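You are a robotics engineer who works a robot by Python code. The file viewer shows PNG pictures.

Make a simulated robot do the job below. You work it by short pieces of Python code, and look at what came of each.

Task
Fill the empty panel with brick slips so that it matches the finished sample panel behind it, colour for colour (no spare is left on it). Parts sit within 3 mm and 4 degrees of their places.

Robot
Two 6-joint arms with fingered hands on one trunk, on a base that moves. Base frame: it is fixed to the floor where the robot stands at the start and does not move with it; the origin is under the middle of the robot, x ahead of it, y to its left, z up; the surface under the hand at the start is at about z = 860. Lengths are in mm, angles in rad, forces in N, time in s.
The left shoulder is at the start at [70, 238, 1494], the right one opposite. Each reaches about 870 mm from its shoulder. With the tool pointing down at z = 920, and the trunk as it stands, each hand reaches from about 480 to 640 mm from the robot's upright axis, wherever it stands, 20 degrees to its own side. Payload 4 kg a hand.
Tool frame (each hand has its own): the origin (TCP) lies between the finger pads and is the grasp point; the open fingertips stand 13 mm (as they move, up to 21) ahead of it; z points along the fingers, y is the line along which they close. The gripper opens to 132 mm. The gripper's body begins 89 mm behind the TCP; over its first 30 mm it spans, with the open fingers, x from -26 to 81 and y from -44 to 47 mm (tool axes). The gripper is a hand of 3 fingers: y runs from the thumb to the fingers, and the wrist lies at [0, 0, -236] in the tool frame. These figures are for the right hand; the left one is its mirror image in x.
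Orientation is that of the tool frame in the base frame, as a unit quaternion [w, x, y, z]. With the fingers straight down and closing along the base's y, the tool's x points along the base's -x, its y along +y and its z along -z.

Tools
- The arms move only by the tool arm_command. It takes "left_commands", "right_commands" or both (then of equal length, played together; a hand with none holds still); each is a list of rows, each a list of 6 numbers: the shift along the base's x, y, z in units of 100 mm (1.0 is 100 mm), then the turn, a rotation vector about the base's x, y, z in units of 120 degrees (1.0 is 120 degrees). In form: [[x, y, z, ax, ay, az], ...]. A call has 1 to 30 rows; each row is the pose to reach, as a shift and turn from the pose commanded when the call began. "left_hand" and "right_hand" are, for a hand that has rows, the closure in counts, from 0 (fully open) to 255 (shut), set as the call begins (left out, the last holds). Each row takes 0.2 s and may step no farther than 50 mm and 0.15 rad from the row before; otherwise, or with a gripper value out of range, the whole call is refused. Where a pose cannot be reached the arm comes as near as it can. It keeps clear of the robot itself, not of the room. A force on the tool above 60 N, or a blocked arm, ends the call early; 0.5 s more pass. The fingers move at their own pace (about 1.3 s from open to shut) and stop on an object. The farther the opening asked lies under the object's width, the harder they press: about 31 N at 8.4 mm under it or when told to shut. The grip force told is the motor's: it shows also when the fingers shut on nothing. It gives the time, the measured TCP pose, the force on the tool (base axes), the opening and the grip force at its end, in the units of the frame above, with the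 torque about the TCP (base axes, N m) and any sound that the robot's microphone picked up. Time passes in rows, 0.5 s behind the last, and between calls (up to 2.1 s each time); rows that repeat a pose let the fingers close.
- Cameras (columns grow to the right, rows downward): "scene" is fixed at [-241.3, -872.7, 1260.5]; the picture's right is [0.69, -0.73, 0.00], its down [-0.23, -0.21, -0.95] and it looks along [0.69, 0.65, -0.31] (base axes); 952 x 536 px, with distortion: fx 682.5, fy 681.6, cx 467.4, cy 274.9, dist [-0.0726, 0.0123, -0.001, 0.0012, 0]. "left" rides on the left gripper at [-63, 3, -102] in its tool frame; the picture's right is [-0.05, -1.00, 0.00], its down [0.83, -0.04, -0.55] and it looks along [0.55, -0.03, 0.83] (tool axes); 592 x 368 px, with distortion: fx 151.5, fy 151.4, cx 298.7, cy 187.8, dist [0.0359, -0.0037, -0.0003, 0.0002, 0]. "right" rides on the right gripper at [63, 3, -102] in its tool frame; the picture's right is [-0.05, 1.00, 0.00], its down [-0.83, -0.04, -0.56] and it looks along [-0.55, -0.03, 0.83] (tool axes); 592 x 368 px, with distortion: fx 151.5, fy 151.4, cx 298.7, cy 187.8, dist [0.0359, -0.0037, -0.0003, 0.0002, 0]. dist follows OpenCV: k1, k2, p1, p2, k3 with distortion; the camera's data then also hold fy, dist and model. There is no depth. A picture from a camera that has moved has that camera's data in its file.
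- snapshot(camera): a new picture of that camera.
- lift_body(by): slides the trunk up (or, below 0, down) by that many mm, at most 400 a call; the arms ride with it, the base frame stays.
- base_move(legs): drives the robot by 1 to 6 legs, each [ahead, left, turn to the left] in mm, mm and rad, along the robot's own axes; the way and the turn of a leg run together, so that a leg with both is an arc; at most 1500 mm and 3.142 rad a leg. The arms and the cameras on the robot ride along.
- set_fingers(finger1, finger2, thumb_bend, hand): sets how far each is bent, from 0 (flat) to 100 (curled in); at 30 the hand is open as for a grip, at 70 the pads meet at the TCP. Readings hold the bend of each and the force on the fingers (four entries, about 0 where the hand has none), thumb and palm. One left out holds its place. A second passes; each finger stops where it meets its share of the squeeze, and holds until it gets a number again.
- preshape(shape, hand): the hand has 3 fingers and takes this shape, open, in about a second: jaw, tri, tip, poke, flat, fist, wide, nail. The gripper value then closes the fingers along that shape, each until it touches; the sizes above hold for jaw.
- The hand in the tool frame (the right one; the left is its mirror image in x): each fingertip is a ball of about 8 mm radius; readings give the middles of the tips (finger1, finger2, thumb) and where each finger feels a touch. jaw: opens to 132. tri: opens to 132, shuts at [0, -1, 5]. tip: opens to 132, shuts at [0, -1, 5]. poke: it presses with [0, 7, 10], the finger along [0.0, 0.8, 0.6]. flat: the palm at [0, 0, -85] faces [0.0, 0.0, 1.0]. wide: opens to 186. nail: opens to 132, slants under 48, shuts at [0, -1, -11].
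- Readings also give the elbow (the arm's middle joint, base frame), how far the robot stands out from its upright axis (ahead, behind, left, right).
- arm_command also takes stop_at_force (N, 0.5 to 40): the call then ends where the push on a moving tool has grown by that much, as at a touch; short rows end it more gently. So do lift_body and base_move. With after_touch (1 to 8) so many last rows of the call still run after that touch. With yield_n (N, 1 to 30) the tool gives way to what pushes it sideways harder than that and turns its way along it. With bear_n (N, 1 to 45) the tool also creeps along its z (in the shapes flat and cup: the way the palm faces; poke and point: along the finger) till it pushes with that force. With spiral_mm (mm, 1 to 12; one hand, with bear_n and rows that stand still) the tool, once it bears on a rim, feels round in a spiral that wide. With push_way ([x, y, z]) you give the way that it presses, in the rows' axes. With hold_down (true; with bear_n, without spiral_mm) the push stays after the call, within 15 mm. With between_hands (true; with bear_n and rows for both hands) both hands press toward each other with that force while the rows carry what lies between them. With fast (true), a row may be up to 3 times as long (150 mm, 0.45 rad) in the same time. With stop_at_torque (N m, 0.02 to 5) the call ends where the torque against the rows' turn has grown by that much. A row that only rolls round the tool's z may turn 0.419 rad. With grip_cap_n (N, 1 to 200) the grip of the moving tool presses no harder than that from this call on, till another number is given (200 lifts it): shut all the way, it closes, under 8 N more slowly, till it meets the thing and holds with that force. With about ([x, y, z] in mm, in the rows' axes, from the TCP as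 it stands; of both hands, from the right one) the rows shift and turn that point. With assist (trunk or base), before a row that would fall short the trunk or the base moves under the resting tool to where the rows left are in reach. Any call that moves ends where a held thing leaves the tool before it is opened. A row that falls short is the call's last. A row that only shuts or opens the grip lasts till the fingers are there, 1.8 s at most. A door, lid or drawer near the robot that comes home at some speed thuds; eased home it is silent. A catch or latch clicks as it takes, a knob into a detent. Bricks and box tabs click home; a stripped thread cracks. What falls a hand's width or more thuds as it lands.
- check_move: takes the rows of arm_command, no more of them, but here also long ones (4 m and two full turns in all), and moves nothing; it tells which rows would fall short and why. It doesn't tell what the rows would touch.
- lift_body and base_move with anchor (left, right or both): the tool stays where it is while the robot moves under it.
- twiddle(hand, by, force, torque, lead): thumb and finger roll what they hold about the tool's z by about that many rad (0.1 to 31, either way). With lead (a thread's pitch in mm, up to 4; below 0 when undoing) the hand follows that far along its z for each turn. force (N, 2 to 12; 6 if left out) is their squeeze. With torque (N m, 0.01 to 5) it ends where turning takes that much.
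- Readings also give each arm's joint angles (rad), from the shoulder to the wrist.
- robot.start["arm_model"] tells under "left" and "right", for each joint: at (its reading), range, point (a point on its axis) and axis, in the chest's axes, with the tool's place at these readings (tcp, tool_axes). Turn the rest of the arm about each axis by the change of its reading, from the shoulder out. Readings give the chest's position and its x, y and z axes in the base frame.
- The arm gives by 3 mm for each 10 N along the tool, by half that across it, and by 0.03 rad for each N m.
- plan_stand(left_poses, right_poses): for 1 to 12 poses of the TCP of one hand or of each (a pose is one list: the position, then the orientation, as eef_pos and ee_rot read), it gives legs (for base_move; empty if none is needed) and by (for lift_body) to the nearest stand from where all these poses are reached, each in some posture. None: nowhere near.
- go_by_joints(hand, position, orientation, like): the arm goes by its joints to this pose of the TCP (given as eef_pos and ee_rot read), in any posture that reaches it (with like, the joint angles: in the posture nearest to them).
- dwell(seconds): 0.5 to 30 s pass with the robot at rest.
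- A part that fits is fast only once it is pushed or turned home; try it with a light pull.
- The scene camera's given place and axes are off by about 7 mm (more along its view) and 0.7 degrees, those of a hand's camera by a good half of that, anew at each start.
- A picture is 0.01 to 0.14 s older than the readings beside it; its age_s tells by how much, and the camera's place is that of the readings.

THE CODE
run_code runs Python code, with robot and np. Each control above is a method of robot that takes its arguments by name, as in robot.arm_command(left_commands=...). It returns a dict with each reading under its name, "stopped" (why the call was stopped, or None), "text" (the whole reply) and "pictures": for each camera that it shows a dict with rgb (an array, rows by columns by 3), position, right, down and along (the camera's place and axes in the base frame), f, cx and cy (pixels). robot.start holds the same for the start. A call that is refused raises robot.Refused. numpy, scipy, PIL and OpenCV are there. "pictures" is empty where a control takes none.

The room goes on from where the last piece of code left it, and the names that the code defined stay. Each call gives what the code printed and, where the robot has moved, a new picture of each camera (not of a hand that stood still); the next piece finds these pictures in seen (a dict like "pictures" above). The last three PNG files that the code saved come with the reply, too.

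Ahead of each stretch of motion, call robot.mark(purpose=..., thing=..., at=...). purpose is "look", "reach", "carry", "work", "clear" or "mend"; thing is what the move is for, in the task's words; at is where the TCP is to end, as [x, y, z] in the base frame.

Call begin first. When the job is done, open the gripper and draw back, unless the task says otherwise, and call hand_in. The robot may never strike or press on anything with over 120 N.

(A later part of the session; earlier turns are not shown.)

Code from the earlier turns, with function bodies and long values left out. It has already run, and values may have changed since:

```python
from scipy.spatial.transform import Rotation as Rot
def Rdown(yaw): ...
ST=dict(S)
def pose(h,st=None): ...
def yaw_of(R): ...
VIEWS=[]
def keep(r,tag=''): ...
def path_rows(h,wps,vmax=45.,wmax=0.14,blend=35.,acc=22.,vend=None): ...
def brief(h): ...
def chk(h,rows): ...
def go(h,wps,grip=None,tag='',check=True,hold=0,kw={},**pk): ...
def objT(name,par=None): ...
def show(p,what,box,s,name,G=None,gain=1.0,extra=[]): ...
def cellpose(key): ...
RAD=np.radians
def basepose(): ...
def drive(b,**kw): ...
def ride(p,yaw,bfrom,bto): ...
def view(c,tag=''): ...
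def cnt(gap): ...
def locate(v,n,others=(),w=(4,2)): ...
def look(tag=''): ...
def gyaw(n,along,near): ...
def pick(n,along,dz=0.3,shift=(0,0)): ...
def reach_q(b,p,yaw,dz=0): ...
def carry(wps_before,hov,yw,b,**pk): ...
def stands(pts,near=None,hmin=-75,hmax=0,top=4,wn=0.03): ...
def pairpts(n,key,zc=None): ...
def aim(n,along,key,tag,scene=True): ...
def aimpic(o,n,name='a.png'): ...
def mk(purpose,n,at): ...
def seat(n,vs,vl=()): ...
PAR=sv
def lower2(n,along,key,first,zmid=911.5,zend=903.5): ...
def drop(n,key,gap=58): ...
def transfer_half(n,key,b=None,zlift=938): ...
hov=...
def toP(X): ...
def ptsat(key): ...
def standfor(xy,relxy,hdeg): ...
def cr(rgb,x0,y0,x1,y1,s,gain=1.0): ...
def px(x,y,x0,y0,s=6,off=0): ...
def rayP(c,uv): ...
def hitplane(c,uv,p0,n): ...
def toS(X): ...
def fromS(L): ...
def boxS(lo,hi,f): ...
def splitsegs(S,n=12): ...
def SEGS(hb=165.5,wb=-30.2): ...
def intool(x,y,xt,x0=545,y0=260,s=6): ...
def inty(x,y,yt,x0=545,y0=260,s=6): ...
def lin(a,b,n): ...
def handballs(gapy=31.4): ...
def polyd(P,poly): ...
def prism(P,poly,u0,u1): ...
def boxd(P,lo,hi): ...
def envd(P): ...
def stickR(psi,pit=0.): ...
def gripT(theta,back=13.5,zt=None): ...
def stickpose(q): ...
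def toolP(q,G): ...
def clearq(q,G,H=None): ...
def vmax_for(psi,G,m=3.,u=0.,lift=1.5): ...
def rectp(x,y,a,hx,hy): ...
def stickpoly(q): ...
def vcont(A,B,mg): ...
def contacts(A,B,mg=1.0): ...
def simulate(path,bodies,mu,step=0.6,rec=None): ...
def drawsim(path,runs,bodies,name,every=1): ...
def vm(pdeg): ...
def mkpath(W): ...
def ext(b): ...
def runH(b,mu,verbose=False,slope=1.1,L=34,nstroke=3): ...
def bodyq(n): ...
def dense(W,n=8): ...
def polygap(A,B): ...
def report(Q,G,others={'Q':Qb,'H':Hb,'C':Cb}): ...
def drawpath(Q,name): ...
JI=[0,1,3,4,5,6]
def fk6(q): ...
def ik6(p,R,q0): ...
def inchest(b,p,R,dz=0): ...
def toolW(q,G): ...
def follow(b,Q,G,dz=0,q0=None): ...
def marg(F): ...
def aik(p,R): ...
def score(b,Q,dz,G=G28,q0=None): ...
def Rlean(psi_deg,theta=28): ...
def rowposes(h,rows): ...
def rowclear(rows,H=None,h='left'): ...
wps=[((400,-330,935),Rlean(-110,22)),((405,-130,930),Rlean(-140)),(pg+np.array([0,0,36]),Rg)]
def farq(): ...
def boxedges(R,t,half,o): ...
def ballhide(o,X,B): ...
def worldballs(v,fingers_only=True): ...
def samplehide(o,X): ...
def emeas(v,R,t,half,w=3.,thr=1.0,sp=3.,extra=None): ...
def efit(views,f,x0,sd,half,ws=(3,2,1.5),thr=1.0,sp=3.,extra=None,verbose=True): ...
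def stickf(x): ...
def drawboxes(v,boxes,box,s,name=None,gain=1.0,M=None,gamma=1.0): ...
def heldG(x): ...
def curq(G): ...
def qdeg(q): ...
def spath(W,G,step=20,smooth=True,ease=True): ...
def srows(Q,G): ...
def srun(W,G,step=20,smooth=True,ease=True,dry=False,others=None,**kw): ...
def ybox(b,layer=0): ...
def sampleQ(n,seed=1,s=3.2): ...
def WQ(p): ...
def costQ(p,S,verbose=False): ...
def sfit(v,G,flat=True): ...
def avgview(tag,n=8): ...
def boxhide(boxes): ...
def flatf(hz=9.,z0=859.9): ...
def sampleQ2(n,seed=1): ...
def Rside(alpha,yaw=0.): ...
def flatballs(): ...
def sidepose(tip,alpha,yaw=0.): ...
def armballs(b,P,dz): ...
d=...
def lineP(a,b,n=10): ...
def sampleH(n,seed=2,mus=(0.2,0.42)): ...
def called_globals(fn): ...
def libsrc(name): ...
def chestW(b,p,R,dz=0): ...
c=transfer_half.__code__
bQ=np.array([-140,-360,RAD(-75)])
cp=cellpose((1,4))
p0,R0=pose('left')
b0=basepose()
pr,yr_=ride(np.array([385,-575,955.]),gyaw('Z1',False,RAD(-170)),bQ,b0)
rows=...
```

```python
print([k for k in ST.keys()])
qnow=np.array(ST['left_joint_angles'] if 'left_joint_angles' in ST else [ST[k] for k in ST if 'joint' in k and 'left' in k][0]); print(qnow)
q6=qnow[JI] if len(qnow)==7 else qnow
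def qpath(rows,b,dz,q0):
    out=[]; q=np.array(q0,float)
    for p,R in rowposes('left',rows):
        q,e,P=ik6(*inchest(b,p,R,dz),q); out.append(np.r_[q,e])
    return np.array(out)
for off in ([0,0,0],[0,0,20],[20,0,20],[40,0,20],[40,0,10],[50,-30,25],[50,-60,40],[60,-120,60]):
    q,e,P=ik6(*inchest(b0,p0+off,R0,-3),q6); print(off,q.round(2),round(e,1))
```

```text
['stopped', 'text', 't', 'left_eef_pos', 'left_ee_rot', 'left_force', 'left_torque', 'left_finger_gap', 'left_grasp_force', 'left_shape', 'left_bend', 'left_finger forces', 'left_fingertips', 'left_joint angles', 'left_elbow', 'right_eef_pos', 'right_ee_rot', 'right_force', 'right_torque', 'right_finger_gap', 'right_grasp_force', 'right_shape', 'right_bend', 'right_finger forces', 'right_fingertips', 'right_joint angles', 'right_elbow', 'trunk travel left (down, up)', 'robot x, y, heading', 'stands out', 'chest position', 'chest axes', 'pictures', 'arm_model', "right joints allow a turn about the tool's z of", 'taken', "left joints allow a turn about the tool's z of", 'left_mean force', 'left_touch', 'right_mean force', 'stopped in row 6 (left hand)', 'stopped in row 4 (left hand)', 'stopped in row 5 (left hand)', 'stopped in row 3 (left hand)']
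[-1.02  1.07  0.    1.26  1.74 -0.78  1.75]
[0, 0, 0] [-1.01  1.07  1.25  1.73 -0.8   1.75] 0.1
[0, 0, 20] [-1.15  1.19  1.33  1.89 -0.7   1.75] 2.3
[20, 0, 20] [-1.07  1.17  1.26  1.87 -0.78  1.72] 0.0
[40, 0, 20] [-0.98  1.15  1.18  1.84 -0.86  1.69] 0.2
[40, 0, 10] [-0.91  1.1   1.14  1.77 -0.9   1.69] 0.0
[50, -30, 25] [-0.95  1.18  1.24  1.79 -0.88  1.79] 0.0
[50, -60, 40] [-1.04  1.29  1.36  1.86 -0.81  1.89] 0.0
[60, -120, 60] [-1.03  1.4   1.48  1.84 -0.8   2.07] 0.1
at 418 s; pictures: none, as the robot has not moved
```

```python
o=fk6(q6); print(type(o),len(o))
def fkW(q,b,dz):
    o=fk6(q); return chestW(b,o[0],o[1],dz)
print(fkW(q6,b0,-3))
def torows(h,poses):
    p0,R0=pose(h); return np.array([np.r_[(p-p0)/100,Rot.from_matrix(R@R0.T).as_rotvec()/RAD(120)] for p,R in poses])
def resample(poses,vmax=45.,wmax=0.14,acc=22.,vend=None):
    """poses: dense list starting at the present pose; returns poses one per row, with ramps"""
    P=np.array([p for p,R in poses]); Rs=Rot.from_matrix([R for p,R in poses])
    ds=np.maximum(np.linalg.norm(np.diff(P,axis=0),axis=1),(Rs[1:]*Rs[:-1].inv()).magnitude()*vmax/wmax)+1e-9
    S=np.r_[0,np.cumsum(ds)]; L=S[-1]; vend=acc if vend is None else vend
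    for n in range(1,200):
        i=np.arange(n); st=np.minimum.reduce([np.full(n,vmax),acc*(i+1),vend+acc*(n-1-i)])
        if st.sum()>=L: break
    s=np.cumsum(st*L/st.sum()); s[-1]=L
    from scipy.spatial.transform import Slerp
    Rr=Slerp(S,Rs)(np.clip(s,0,L)); return [(np.array([np.interp(x,S,P[:,k]) for k in range(3)]),Rr[j].as_matrix()) for j,x in enumerate(s)]
def qspline(qs,n=60):
    """smooth joint path through corner-cut waypoints"""
    Q=np.array(qs,float)
    for _ in range(3):
        Q=np.vstack([Q[0]]+[x for a,b in zip(Q[:-1],Q[1:]) for x in (0.75*a+0.25*b,0.25*a+0.75*b)]+[Q[-1]])
    out=[]
    for a,b in zip(Q[:-1],Q[1:]):
        k=max(1,int(np.abs(b-a).max()/0.02)); out+=[a+(b-a)*j/k for j in range(k)]
    return np.array(out+[Q[-1]])
qa,e,_=ik6(*inchest(b0,p0+[30,0,22],R0,-3),q6); qb,e2,_=ik6(*inchest(b0,p0+[55,-20,38],R0,-3),qa)
qr,e3,_=ik6(*inchest(b0,pr,Rdown(yr_),-3),np.array([0,0.6,1.3,0.6,-1.4,-0.4])); print(qa.round(2),qb.round(2),qr.round(2),e,e2,e3)
Q=qspline([ik6(*inchest(b0,p0,R0,-3),q6)[0],qa,qb,qr]); ps=resample([fkW(q,b0,-3) for q in Q],acc=16)
rows=torows('left',ps); print(len(rows)); print(np.array([p for p,R in ps]).round()); print(chk('left',rows),rowclear(rows))
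```

```text
<class 'tuple'> 4
(array([357.82,  46.89, 878.66]), array([[-0.95,  0.06, -0.3 ],
       [ 0.06,  1.  ,  0.02],
       [ 0.31, -0.  , -0.95]]))
[-1.05  1.17  1.23  1.87 -0.81  1.7 ] [-1.05  1.25  1.24  1.93 -0.83  1.73] [-0.29  0.8   1.73  0.78 -1.4  -0.12] 0.03917721408584262 0.022314942656725675 0.0077817049451735084
23
[[ 375.   48.  889.]
 [ 400.   41.  906.]
 [ 405.   22.  911.]
 [ 402.    5.  909.]
 [ 398.  -10.  907.]
 [ 395.  -25.  905.]
 [ 392.  -40.  904.]
 [ 390.  -55.  902.]
 [ 389.  -70.  901.]
 [ 389.  -85.  901.]
 [ 389. -100.  901.]
 [ 391. -116.  901.]
 [ 393. -132.  902.]
 [ 396. -148.  903.]
 [ 400. -164.  906.]
 [ 405. -181.  909.]
 [ 411. -199.  913.]
 [ 417. -216.  919.]
 [ 425. -234.  925.]
 [ 433. -253.  933.]
 [ 442. -271.  943.]
 [ 449. -285.  951.]
 [ 453. -291.  955.]]
every row is in reach {'sample': 64.9, 'foot': 104.0, 'panel': -11.7, 'wall': 315.0, 'table': 12.9}
at 418 s; pictures: scene
```

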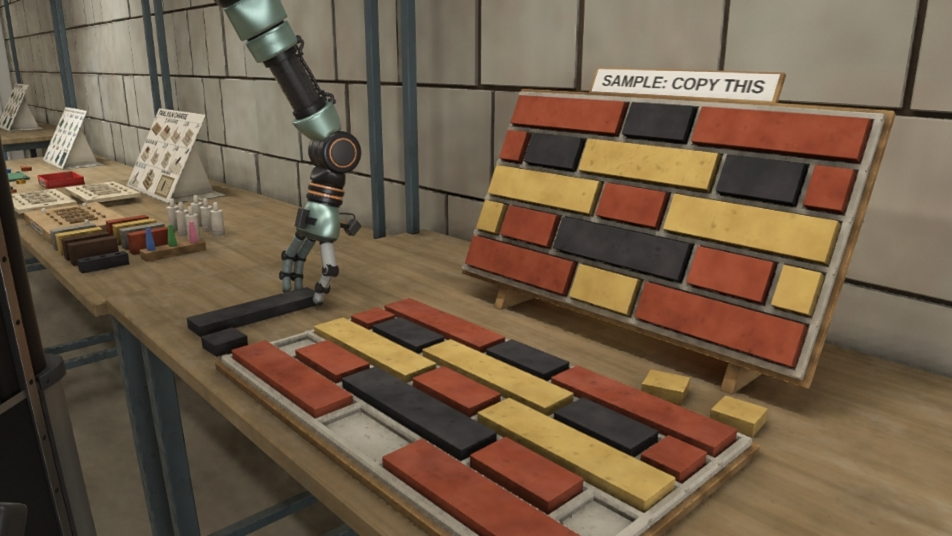

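```python
q00=ik6(*inchest(b0,p0,R0,-3),q6)[0]
qm0=0.55*qb+0.45*qr; pm,Rm=fkW(qm0,b0,-3); print(pm,Rm[:,2])
for pm2 in ([440,-110,945],[450,-120,950],[430,-130,950]):
    qm,e,_=ik6(*inchest(b0,np.array(pm2,float),Rm,-3),qm0); print(qm.round(2),e)
    Q=qspline([q00,qa,qb,qm,qr]); ps=resample([fkW(q,b0,-3) for q in Q],acc=16)
    rows=torows('left',ps); print(len(rows),np.array([p for p,R in ps]).round()[::2].tolist()); print(chk('left',rows),rowclear(rows))
```

```text
[ 389.74 -107.62  900.78] [-0.34  0.02 -0.94]
[-0.72  1.23  1.42  1.62 -1.09  0.85] 0.10246593274236433
23 [[375.0, 48.0, 889.0], [414.0, 18.0, 915.0], [420.0, -17.0, 921.0], [425.0, -48.0, 926.0], [427.0, -76.0, 931.0], [428.0, -102.0, 933.0], [427.0, -128.0, 934.0], [428.0, -157.0, 933.0], [429.0, -189.0, 932.0], [435.0, -226.0, 936.0], [445.0, -268.0, 946.0], [453.0, -291.0, 955.0]]
every row is in reach {'sample': 62.6, 'foot': 94.8, 'panel': 21.9, 'wall': 278.9, 'table': 12.9}
[-0.66  1.21  1.41  1.58 -1.15  0.86] 0.007476277698485692
23 [[375.0, 48.0, 889.0], [414.0, 17.0, 915.0], [422.0, -21.0, 921.0], [429.0, -54.0, 928.0], [434.0, -83.0, 933.0], [435.0, -110.0, 936.0], [435.0, -136.0, 937.0], [435.0, -164.0, 936.0], [436.0, -195.0, 935.0], [439.0, -230.0, 938.0], [447.0, -269.0, 947.0], [453.0, -291.0, 955.0]]
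every row is in reach {'sample': 57.0, 'foot': 89.1, 'panel': 28.8, 'wall': 270.6, 'table': 12.9}
[-0.72  1.24  1.5   1.59 -1.09  0.93] 0.11633233184750111
23 [[375.0, 48.0, 889.0], [413.0, 16.0, 915.0], [416.0, -24.0, 921.0], [419.0, -59.0, 928.0], [420.0, -90.0, 934.0], [421.0, -117.0, 937.0], [422.0, -143.0, 938.0], [424.0, -170.0, 938.0], [428.0, -199.0, 938.0], [435.0, -232.0, 940.0], [446.0, -270.0, 948.0], [453.0, -291.0, 955.0]]
every row is in reach {'sample': 64.1, 'foot': 98.4, 'panel': 23.5, 'wall': 284.2, 'table': 12.9}
at 418 s; pictures: scene
```

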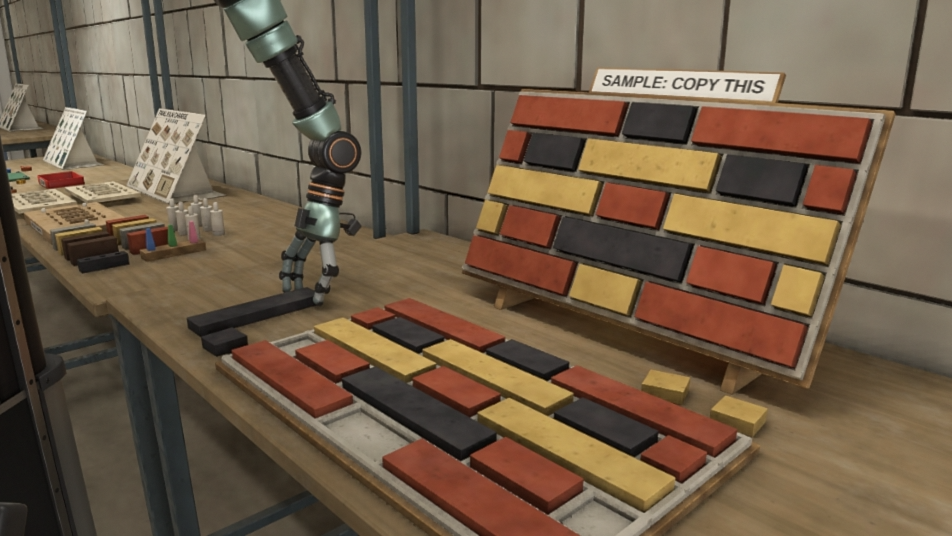

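```python
qm,e,_=ik6(*inchest(b0,np.array([450,-120,950.]),Rm,-3),qm0)
Q=qspline([q00,qa,qb,qm,qr]); ps=resample([fkW(q,b0,-3) for q in Q],acc=16); rows=torows('left',ps)
robot.mark(purpose='clear',thing='spare black brick slip',at=[453,-291,955])
keep(robot.arm_command(left_commands=rows.tolist())); brief('left'); assert ST['stopped'] is None
t=objT('Z1')[1]; mk('reach','Z1',t)
drive(bQ); brief('left'); assert ST['stopped'] is None
yw=gyaw('Z1',False,RAD(-170))
rows=path_rows('left',[(t+[0,0,52],yw)]); print(len(rows),chk('left',rows),rowclear(rows))
```

```text
left t=423.9 pos [ 454.4 -291.   956.4] yaw -158.21 tilt [0.16 0.38] F [-0.2, 1.7, 0.3] T [0.02, -0.01, 0.0] gap 65.3 grip 0.0 base [-114.3, -269.4, -0.959] stopped None
base [-136.4, -364.2, -1.315] wanted [-140.   -360.     -1.31] t 425.9 None
left t=425.9 pos [ 386.2 -578.3  956.5] yaw -178.40 tilt [0.23 0.  ] F [0.1, -0.5, 0.0] T [0.0, -0.01, -0.02] gap 65.3 grip 0.1 base [-136.4, -364.2, -1.315] stopped None
4 every row is in reach {'sample': 30.4, 'foot': 77.1, 'panel': 40.7, 'wall': 276.3, 'table': 57.0}
at 426 s; pictures: scene, right, left
```

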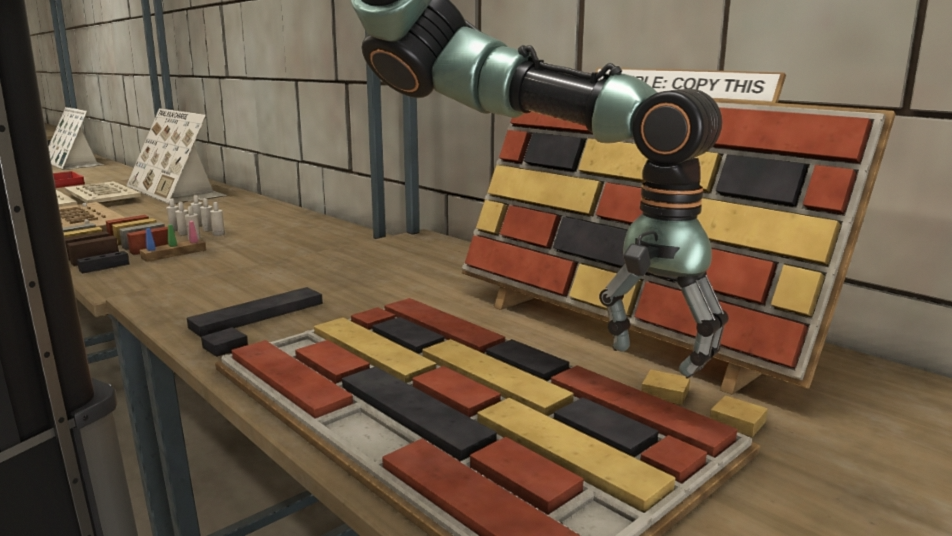

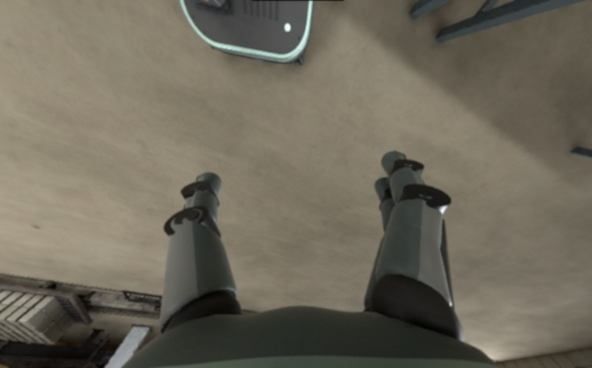

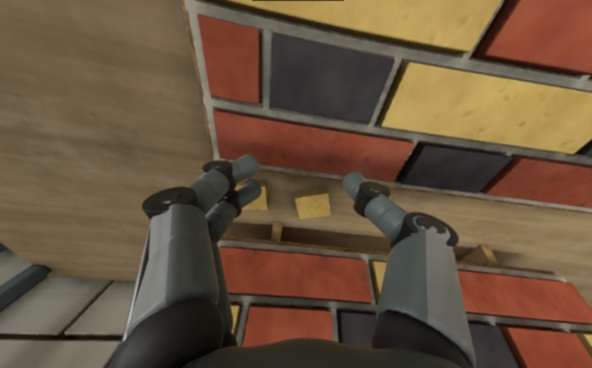

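```python
go('left',[(t+[0,0,48],yw)],vend=12)
v=look('hover Z1'); old=PAR['Z1'].copy(); G=locate(v,'Z1',w=(7,4,2)); print(old,PAR['Z1'])
show(v,['Z1'],(200,80,400,240),5,'a.png',G,gain=1.2)
```

```text
left t=427.4 pos [ 464.4 -646.9  924.3] yaw -178.40 tilt [-0.    0.11] F [-0.3, -0.5, 0.6] T [-0.02, 0.01, 0.02] gap 65.3 grip 0.1 base [-136.4, -364.2, -1.315] stopped None
locate Z1 20 mean res 0.36
Z1 [464.04, -648.3, 1.32] +- [0.32, 0.26, 1.02]
[ 464.84 -646.93    0.03] [ 464.04 -648.3     0.02]
at 427 s; pictures: scene, left, a.png
```

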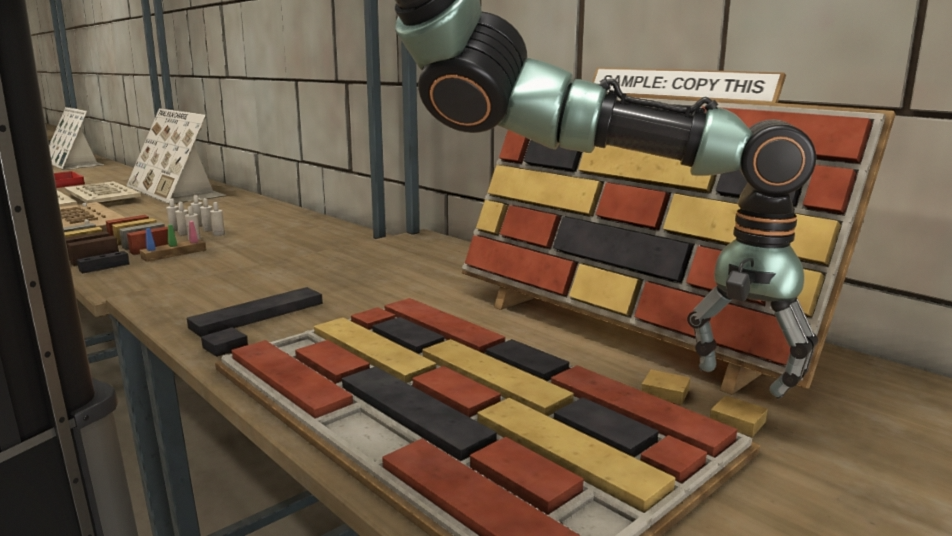

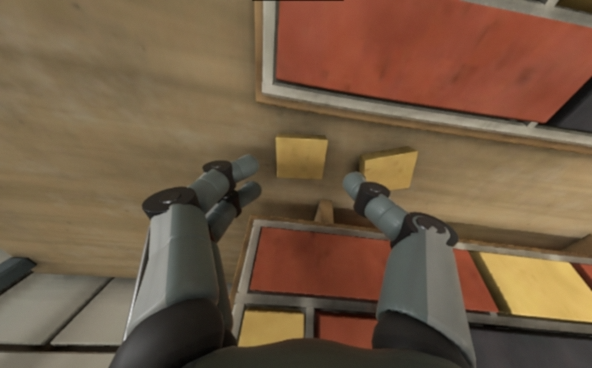

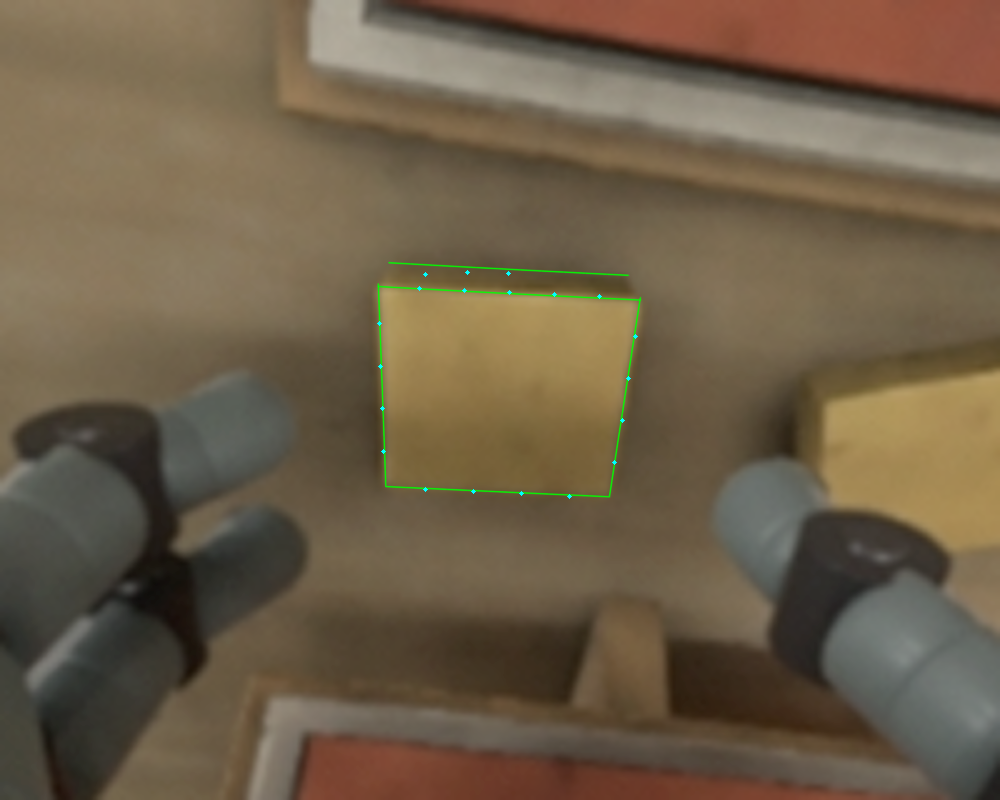

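```python
n='Z1'; key=(1,4)
pick(n,False,dz=0.8)
print('gap',ST['left_finger_gap'])
assert 45.5<ST['left_finger_gap']<52
cp=cellpose(key); p0,R0=pose('left'); hov=np.r_[cp[:2],926]
mk('carry',n,np.r_[cp[:2],903])
y0=yaw_of(R0); y0=y0-2*np.pi if y0>0 else y0
d=hov[:2]-p0[:2]; d/=np.linalg.norm(d)
wps=[(p0+[0,0,32],R0),(np.r_[p0[:2]+d*35,936],y0+RAD(8)),(np.r_[hov[:2]-d*25,936],cp[2]),(hov,cp[2])]
rows=path_rows('left',wps,blend=25,vend=10); print(len(rows),chk('left',rows),rowclear(rows))
```

```text
locate Z1 19 mean res 0.31
Z1 [464.03, -648.26, 1.54] +- [0.33, 0.25, 1.03]
left t=428.4 pos [ 465.8 -647.6  878.8] yaw -178.40 tilt [-0.    0.11] F [-0.6, 0.2, 0.2] T [-0.01, 0.03, -0.03] gap 65.3 grip 0.0 base [-136.4, -364.2, -1.315] stopped None
locate Z1 28 mean res 0.32
Z1 [464.21, -647.98, 1.5] +- [0.23, 0.2, 0.78]
left to go [-0.4 -0.2  0.1] -0.2
left t=429.7 pos [ 465.8 -647.7  879.2] yaw -178.40 tilt [0. 0.] F [-0.5, 0.0, -0.5] T [0.0, -0.01, 0.0] gap 44.7 grip 30.7 base [-136.4, -364.2, -1.315] stopped None
gap 44.7
Traceback (most recent call last):
  File "code170", line 4, in <module>
    assert 45.5<ST['left_finger_gap']<52
           ^^^^^^^^^^^^^^^^^^^^^^^^^^^^^
AssertionError
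at 430 s; pictures: scene, left
```

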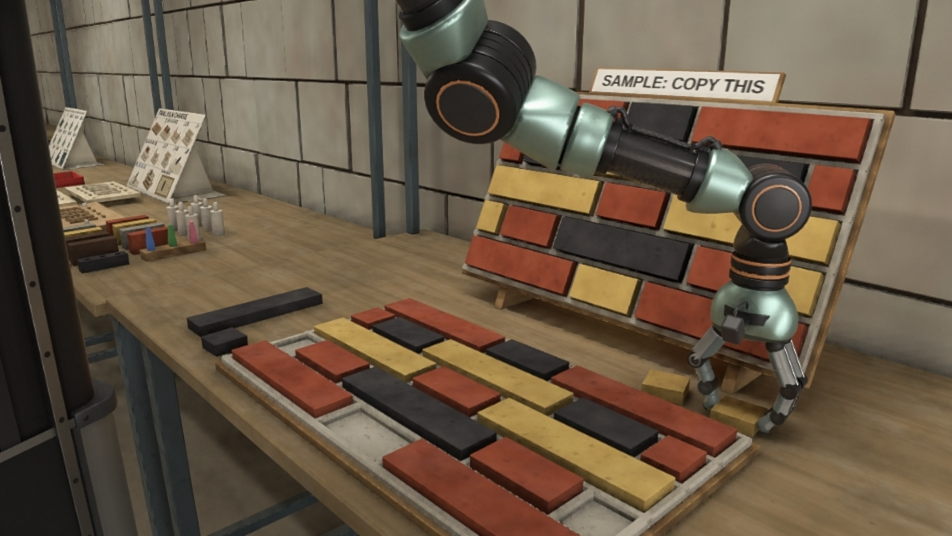

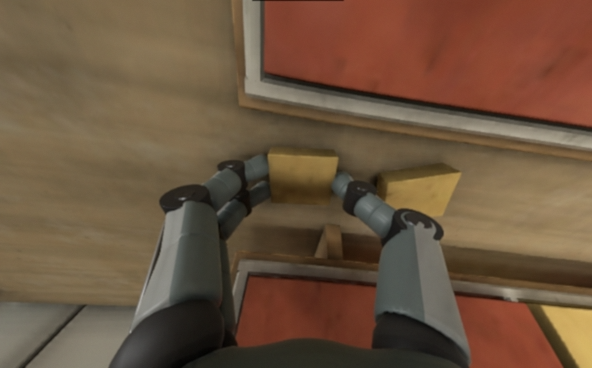

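```python
for i,vv in (VIEWS.items() if isinstance(VIEWS,dict) else enumerate(VIEWS)):
    st=vv.get('st',{}); 
    if vv.get('tag','').startswith('over') and vv.get('cam',vv.get('c',''))!='scene': print(i,vv['tag'],st.get('left_finger_gap'),st.get('left_grasp_force'))
print(ST['left_fingertips'],ST.get('left_touch'))
```

```text
12 over (3,0) 39.7 30.9
20 over (3,4) 38.6 31.4
28 over (3,2) 44.8 30.9
30 over (3,2) b 44.8 30.9
40 over (2, 0) 44.9 31.4
50 over (2, 2) 44.2 31.1
60 over (1, 2) 44.6 30.4
70 over (0, 0) 44.6 30.7
86 over (0, 2) 44.3 30.8
101 over (4, 0) 45.3 31.2
114 over (4, 2) 45.0 30.7
126 over (2, 1) 44.7 31.2
137 over (1, 1) 44.1 31.5
148 over (1, 3) 44.6 31.1
161 over E3 67.6 0.0
164 over (3, 3) 44.0 30.8
172 over E2 65.8 0.1
175 over (3, 1) 44.6 31.0
183 over E1 67.1 0.0
186 over (4, 1) 44.3 31.0
195 over B1 66.1 0.1
[[-11.8, 30.7, 5.5], [12.2, 30.7, 4.6], [0.8, -30.7, 3.4]] [[-12.4, 25.1, 5.1], [12.6, 25.3, 4.2], [0.2, -25.1, 3.6]]
at 430 s; pictures: none, as the robot has not moved
```

```python
cp=cellpose(key); p0,R0=pose('left'); hov=np.r_[cp[:2],926]
mk('carry',n,np.r_[cp[:2],903])
y0=yaw_of(R0); y0=y0-2*np.pi if y0>0 else y0
d=hov[:2]-p0[:2]; d/=np.linalg.norm(d)
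wps=[(p0+[0,0,34],R0),(np.r_[p0[:2]+d*35,936],y0+RAD(8)),(np.r_[hov[:2]-d*25,936],cp[2]),(hov,cp[2])]
rows=path_rows('left',wps,blend=25,vend=10); c=chk('left',rows); rc=rowclear(rows); print(len(rows),c,rc)
print(np.array([toP(p) for p,R in rowposes('left',rows)]).round()[:6].tolist())
assert 'every row' in c and rc['sample']>15
go('left',wps,blend=25,vend=10); assert ST['stopped'] is None
o=aim(n,False,key,'over %s'%(key,)); aimpic(o,n)
```

```text
14 every row is in reach {'sample': 25.6, 'foot': 63.9, 'panel': 22.4, 'wall': 275.5, 'table': 27.2}
[[245.0, 212.0, 900.0], [246.0, 187.0, 929.0], [246.0, 162.0, 936.0], [247.0, 140.0, 936.0], [247.0, 119.0, 936.0], [248.0, 97.0, 936.0]]
left t=433.1 pos [ 190.2 -631.6  925.5] yaw -94.94 tilt [0.25 0.07] F [0.2, 0.1, -1.1] T [-0.03, 0.01, 0.04] gap 44.7 grip 30.9 base [-136.4, -364.2, -1.315] stopped None
panel 133 med 0.38 v248 [0.01, -0.03, -0.0, 0.19, 0.46, 0.67] +- [0.06, 0.05, 0.07, 0.34, 0.34, 0.28]
held Z1 [(26, 0.25), (8, 0.21)] in tool [-0.34  0.01 -0.69] yaw -0.38 sd [0.33 0.38 0.64] [0.73 0.77 0.78]
to go: xy [ 1.66 -0.55] yaw 0.61 tilt [ 0.29 -0.1 ] slip top z 926.1
at 433 s; pictures: scene, left, a.png
```

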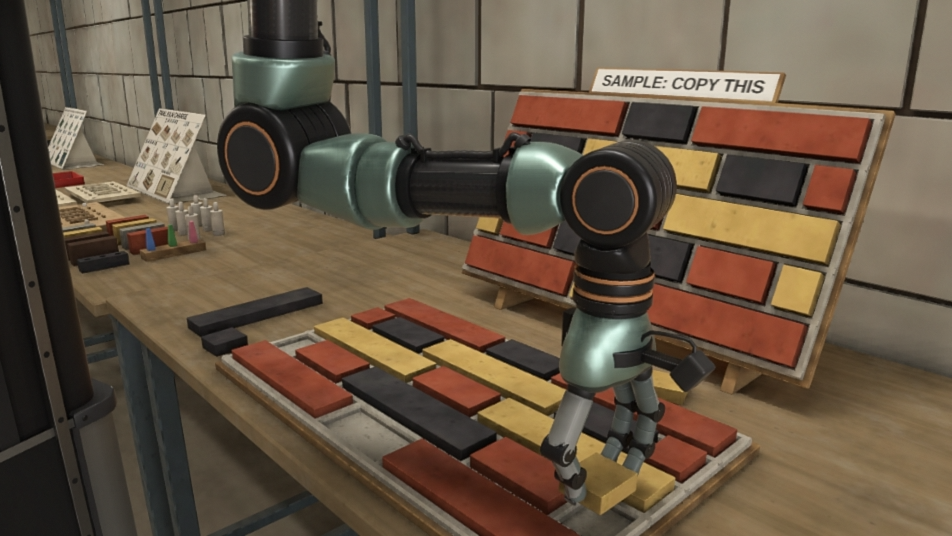

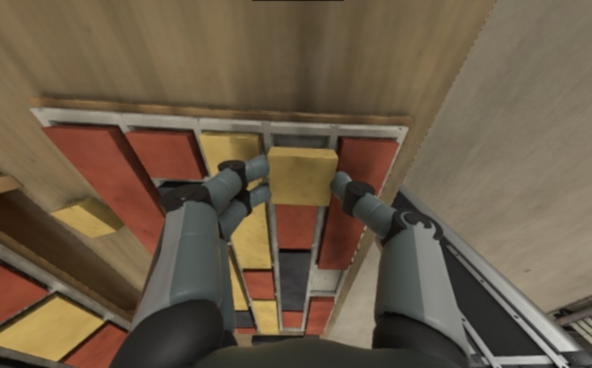

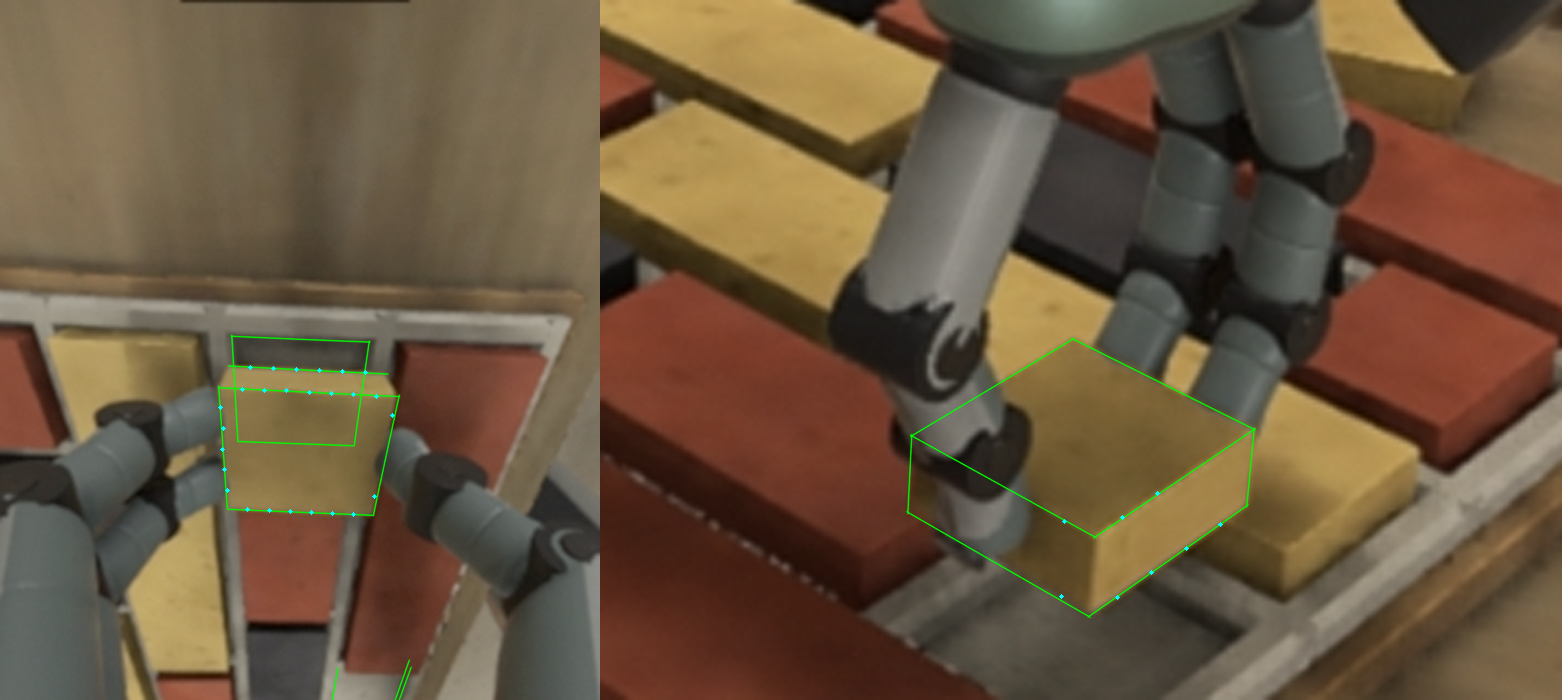

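```python
o=lower2(n,False,key,o)
if np.hypot(*o[3])<1.6 and abs(o[4])<RAD(1.2): drop(n,key)
else: aimpic(o,n)
```

```text
left t=434.1 pos [ 192.  -633.1  910.9] yaw -93.81 tilt [-0.01 -0.32] F [-0.9, -0.3, -0.5] T [-0.01, -0.01, 0.04] gap 44.5 grip 31.2 base [-136.4, -364.2, -1.315] stopped None
panel 131 med 0.32 v250 [-0.0, -0.0, 0.01, -0.75, 0.48, -0.1] +- [0.06, 0.05, 0.07, 0.33, 0.31, 0.26]
held Z1 [(26, 0.28), (8, 0.22)] in tool [-0.29 -0.01 -0.65] yaw -0.22 sd [0.32 0.39 0.64] [0.73 0.77 0.77]
to go: xy [-0.05  0.35] yaw -0.59 tilt [0.43 0.02] slip top z 912.0
left t=435.1 pos [ 191.7 -633.9  904.7] yaw -94.62 tilt [-0.08  0.08] F [-0.5, -0.9, -0.6] T [0.02, 0.01, -0.04] gap 44.5 grip 31.2 base [-136.4, -364.2, -1.315] stopped None
panel 133 med 0.48 v252 [-0.0, -0.03, -0.01, 0.11, 0.16, 0.43] +- [0.06, 0.06, 0.07, 0.34, 0.3, 0.26]
held Z1 [(26, 0.27), (7, 0.25)] in tool [-0.13  0.12 -0.25] yaw -0.32 sd [0.3  0.38 0.6 ] [0.72 0.76 0.76]
to go: xy [-0.41  0.35] yaw 0.29 tilt [ 0.61 -0.02] slip top z 904.4
tool z 904.2
left t=436.3 pos [ 191.  -632.7  902.9] yaw -94.62 tilt [-0.08  0.08] F [-0.2, -0.7, 0.1] T [-0.01, -0.02, 0.0] gap 57.4 grip 0.1 base [-136.4, -364.2, -1.315] stopped None
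panel 135 med 0.43 v254 [-0.02, 0.02, 0.01, -0.59, 1.09, -0.61] +- [0.06, 0.06, 0.07, 0.34, 0.29, 0.25]
seat Z1 (1, 4) n 27 res 0.2 along/across [ 0.9 -1.2] dz 0.3 yaw,roll,pitch [-0.1  0.3  1.8]
at 436 s; pictures: scene, left
```

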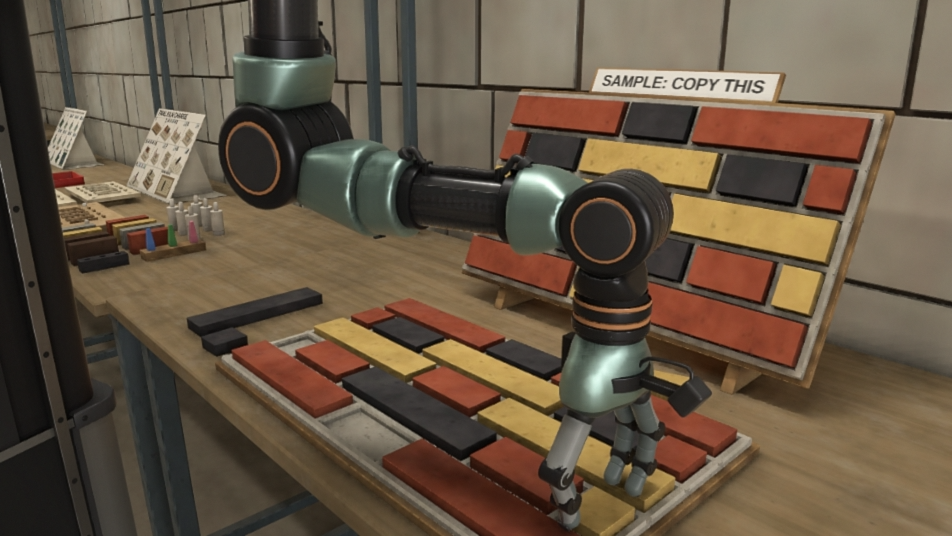

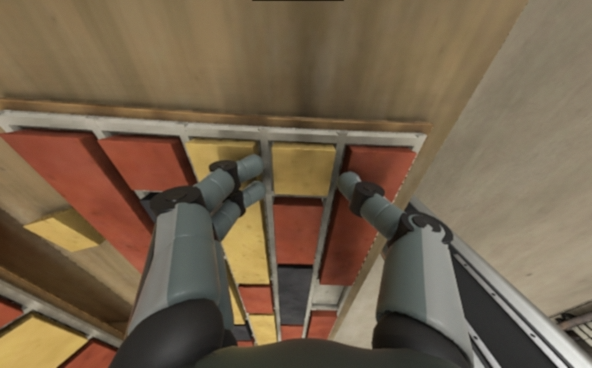

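```python
n='Z2'; key=(1,0)
t=objT(n)[1]; yw=gyaw(n,False,RAD(-170)); p0,R0=pose('left'); d=t[:2]-p0[:2]; d/=np.linalg.norm(d)
mk('reach',n,t)
wps=[(p0+[0,0,26],R0),(np.r_[t[:2]-d*60,938],yw+RAD(5)),(t+[0,0,48],yw)]
rows=path_rows('left',wps,blend=25,vend=12); c=chk('left',rows); rc=rowclear(rows); print(len(rows),c,rc)
assert 'every row' in c and rc['sample']>12
go('left',wps,grip=cnt(66),blend=25,vend=12); assert ST['stopped'] is None
v=look('hover Z2'); old=PAR[n].copy(); G=locate(v,n,w=(7,4,2)); print(old,PAR[n],toP(objT(n)[1]))
show(v,[n],(200,80,400,240),5,'a.png',G,gain=1.2)
vs=view('scene','Z1 in'); seat('Z1',vs)
```

```text
12 every row is in reach {'sample': 17.9, 'foot': 49.9, 'panel': 21.4, 'wall': 275.4, 'table': 52.1}
left t=439.2 pos [ 474.  -550.5  924.5] yaw -164.37 tilt [0.16 0.49] F [-0.2, 0.1, 0.1] T [0.01, -0.01, 0.01] gap 65.1 grip 0.0 base [-136.4, -364.2, -1.315] stopped None
locate Z2 17 mean res 0.24
Z2 [473.72, -552.7, 15.03] +- [0.33, 0.27, 1.04]
[ 474.51 -551.8     0.27] [ 473.72 -552.7     0.26] [149.76 212.98 877.87]
seat Z1 (1, 4) n 16 res 0.09 along/across [-0.1 -0.2] dz -0.5 yaw,roll,pitch [0.1 0.5 0.7]
at 439 s; pictures: scene, left, a.png
```

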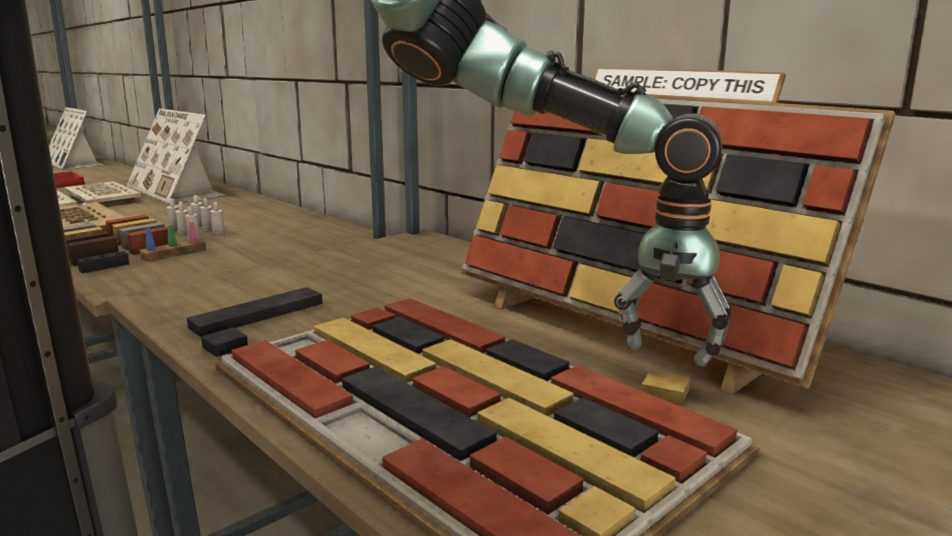

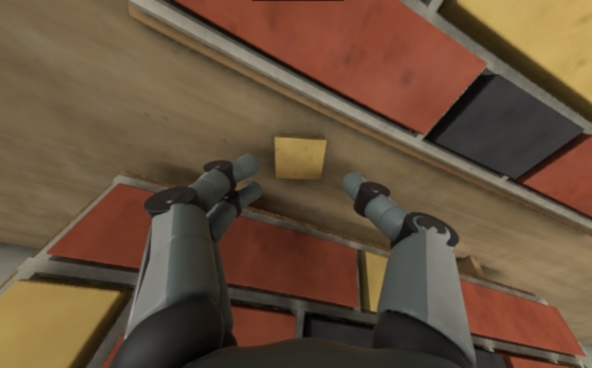

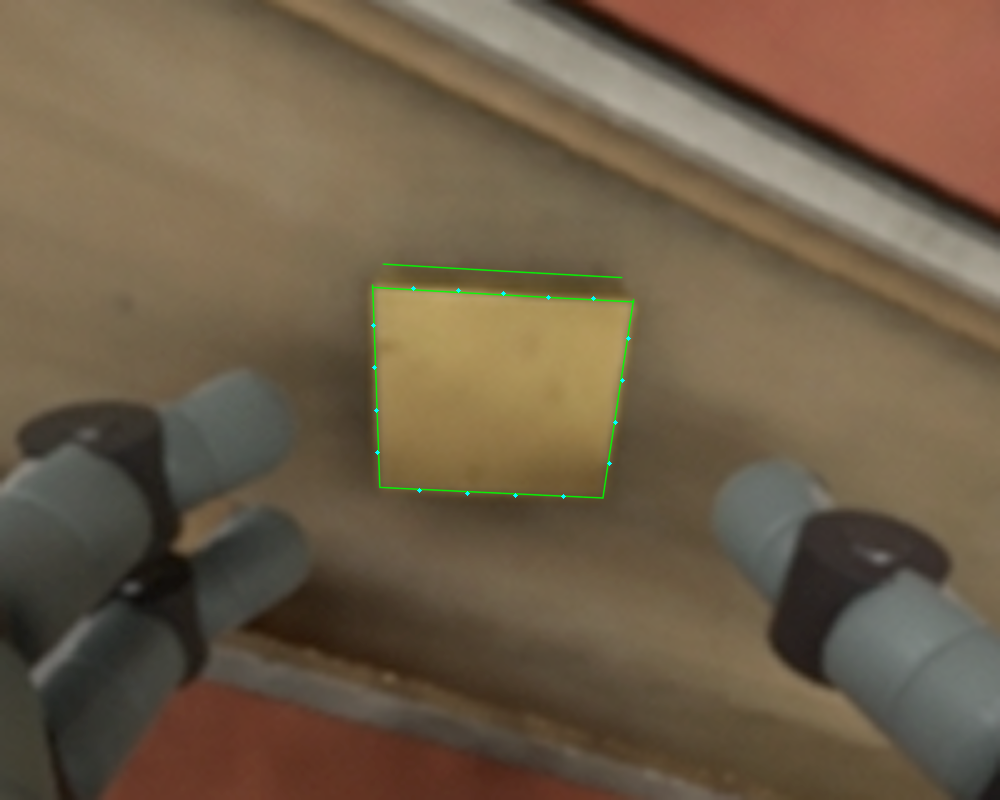

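```python
bS=np.array([-22,-52,RAD(-46)]); cp=cellpose(key)
pts=[np.r_[cp[:2],935,cp[2]],np.r_[cp[:2],900,cp[2]]]
stands(pts,near=bS,top=8,wn=0.08)
print(); stands(pts,near=(bS+basepose())/2,top=8,wn=0.08)
```

```text
[-120.  -90.] -50.0 margin 48.0 [[257.0, 243.0], [257.0, 243.0]]
[-120. -100.] -50.0 margin 49.0 [[249.0, 250.0], [249.0, 250.0]]
[-110.  -70.] -55.0 margin 45.0 [[245.0, 245.0], [245.0, 245.0]]
[-130.  -80.] -50.0 margin 49.0 [[271.0, 244.0], [271.0, 244.0]]
[-130.  -90.] -50.0 margin 59.0 [[263.0, 251.0], [263.0, 251.0]]
[-120.  -50.] -55.0 margin 45.0 [[267.0, 242.0], [267.0, 242.0]]
[-120.  -60.] -55.0 margin 54.0 [[259.0, 247.0], [259.0, 247.0]]
[-120.  -70.] -55.0 margin 51.0 [[251.0, 253.0], [251.0, 253.0]]

[-150. -130.] -50.0 margin 45.0 [[245.0, 292.0], [245.0, 292.0]]
[-140. -120.] -50.0 margin 47.0 [[247.0, 278.0], [247.0, 278.0]]
[-130. -110.] -50.0 margin 48.0 [[248.0, 264.0], [248.0, 264.0]]
[-140.  -90.] -55.0 margin 46.0 [[246.0, 281.0], [246.0, 281.0]]
[-160. -130.] -50.0 margin 52.0 [[252.0, 300.0], [252.0, 300.0]]
[-150. -120.] -50.0 margin 53.0 [[253.0, 285.0], [253.0, 285.0]]
[-170. -110.] -55.0 margin 47.0 [[247.0, 317.0], [247.0, 317.0]]
[-170. -140.] -50.0 margin 51.0 [[251.0, 314.0], [251.0, 314.0]]
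at 439 s; pictures: none, as the robot has not moved
```

```python
bL=np.array([-130,-100,RAD(-50)])
pick(n,False,dz=0.8); assert 43.3<ST['left_finger_gap']<46.5 and ST['stopped'] is None
p0,R0=pose('left'); hov=np.r_[cp[:2],930]; mk('carry',n,np.r_[cp[:2],903])
y0=yaw_of(R0); y0=y0-2*np.pi if y0>0 else y0
p_,y_=ride(hov,cp[2],bL,basepose()); d=p_[:2]-p0[:2]; d/=np.linalg.norm(d)
pre=[(p0+[0,0,34],R0),(np.r_[p0[:2]+d*35,936],y0+RAD(5))]
rows=path_rows('left',pre+[(p_,y_)],blend=25); c=chk('left',rows); rc=rowclear(rows); print(len(rows),c,rc)
print(np.array([toP(p) for p,R in rowposes('left',rows)]).round()[:5].tolist())
assert 'every row' in c and rc['sample']>8
carry(pre,hov,cp[2],bL,blend=25)
o=aim(n,False,key,'over %s'%(key,)); aimpic(o,n)
```

```text
locate Z2 18 mean res 0.26
Z2 [473.72, -552.71, 14.92] +- [0.32, 0.27, 1.04]
left t=440.2 pos [ 476.8 -551.5  879.2] yaw -165.41 tilt [ 0.16 -0.33] F [0.2, 0.1, -0.7] T [0.0, 0.02, -0.01] gap 65.1 grip 0.1 base [-136.4, -364.2, -1.315] stopped None
locate Z2 27 mean res 0.25
Z2 [473.12, -552.77, 15.15] +- [0.19, 0.17, 0.65]
left to go [-1.5 -0.1  0.7] 0.3
left t=441.5 pos [ 476.7 -551.3  878.7] yaw -165.41 tilt [ 0.16 -0.33] F [-0.6, -1.0, 0.5] T [-0.01, 0.02, -0.01] gap 44.7 grip 31.2 base [-136.4, -364.2, -1.315] stopped None
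9 every row is in reach {'sample': 12.3, 'foot': 37.9, 'panel': 26.4, 'wall': 274.0, 'table': 26.8}
[[148.0, 216.0, 900.0], [150.0, 188.0, 930.0], [153.0, 146.0, 935.0], [155.0, 103.0, 934.0], [158.0, 60.0, 933.0]]
arm first to [ 177. -546.  930.] -120.0
left t=443.9 pos [ 174.6 -545.3  932.2] yaw -119.90 tilt [ 0.06 -0.1 ] F [1.4, -0.6, -1.0] T [0.02, 0.0, 0.01] gap 44.7 grip 31.1 base [-136.4, -364.2, -1.315] stopped None
base [-134.2, -102.0, -0.872] wanted [-130.   -100.     -0.87] t 446.3 None
left t=446.3 pos [ 227.5 -131.   932.3] yaw -94.78 tilt [-0.01 -0.16] F [0.5, 0.0, -1.1] T [-0.03, 0.0, 0.02] gap 44.7 grip 30.8 base [-134.2, -102.0, -0.872] stopped None
panel 189 med 0.19 v260 [-0.02, 0.05, 0.04, 0.46, -0.17, 0.9] +- [0.06, 0.05, 0.07, 0.18, 0.3, 0.14]
held Z2 [(26, 0.34), (6, 0.15)] in tool [-0.77  0.27 -0.84] yaw -0.27 sd [0.24 0.33 0.45] [0.71 0.76 0.77]
to go: xy [3.79 2.71] yaw 0.33 tilt [ 0.25 -0.13] slip top z 932.7
at 446 s; pictures: scene, right, left, a.png
```

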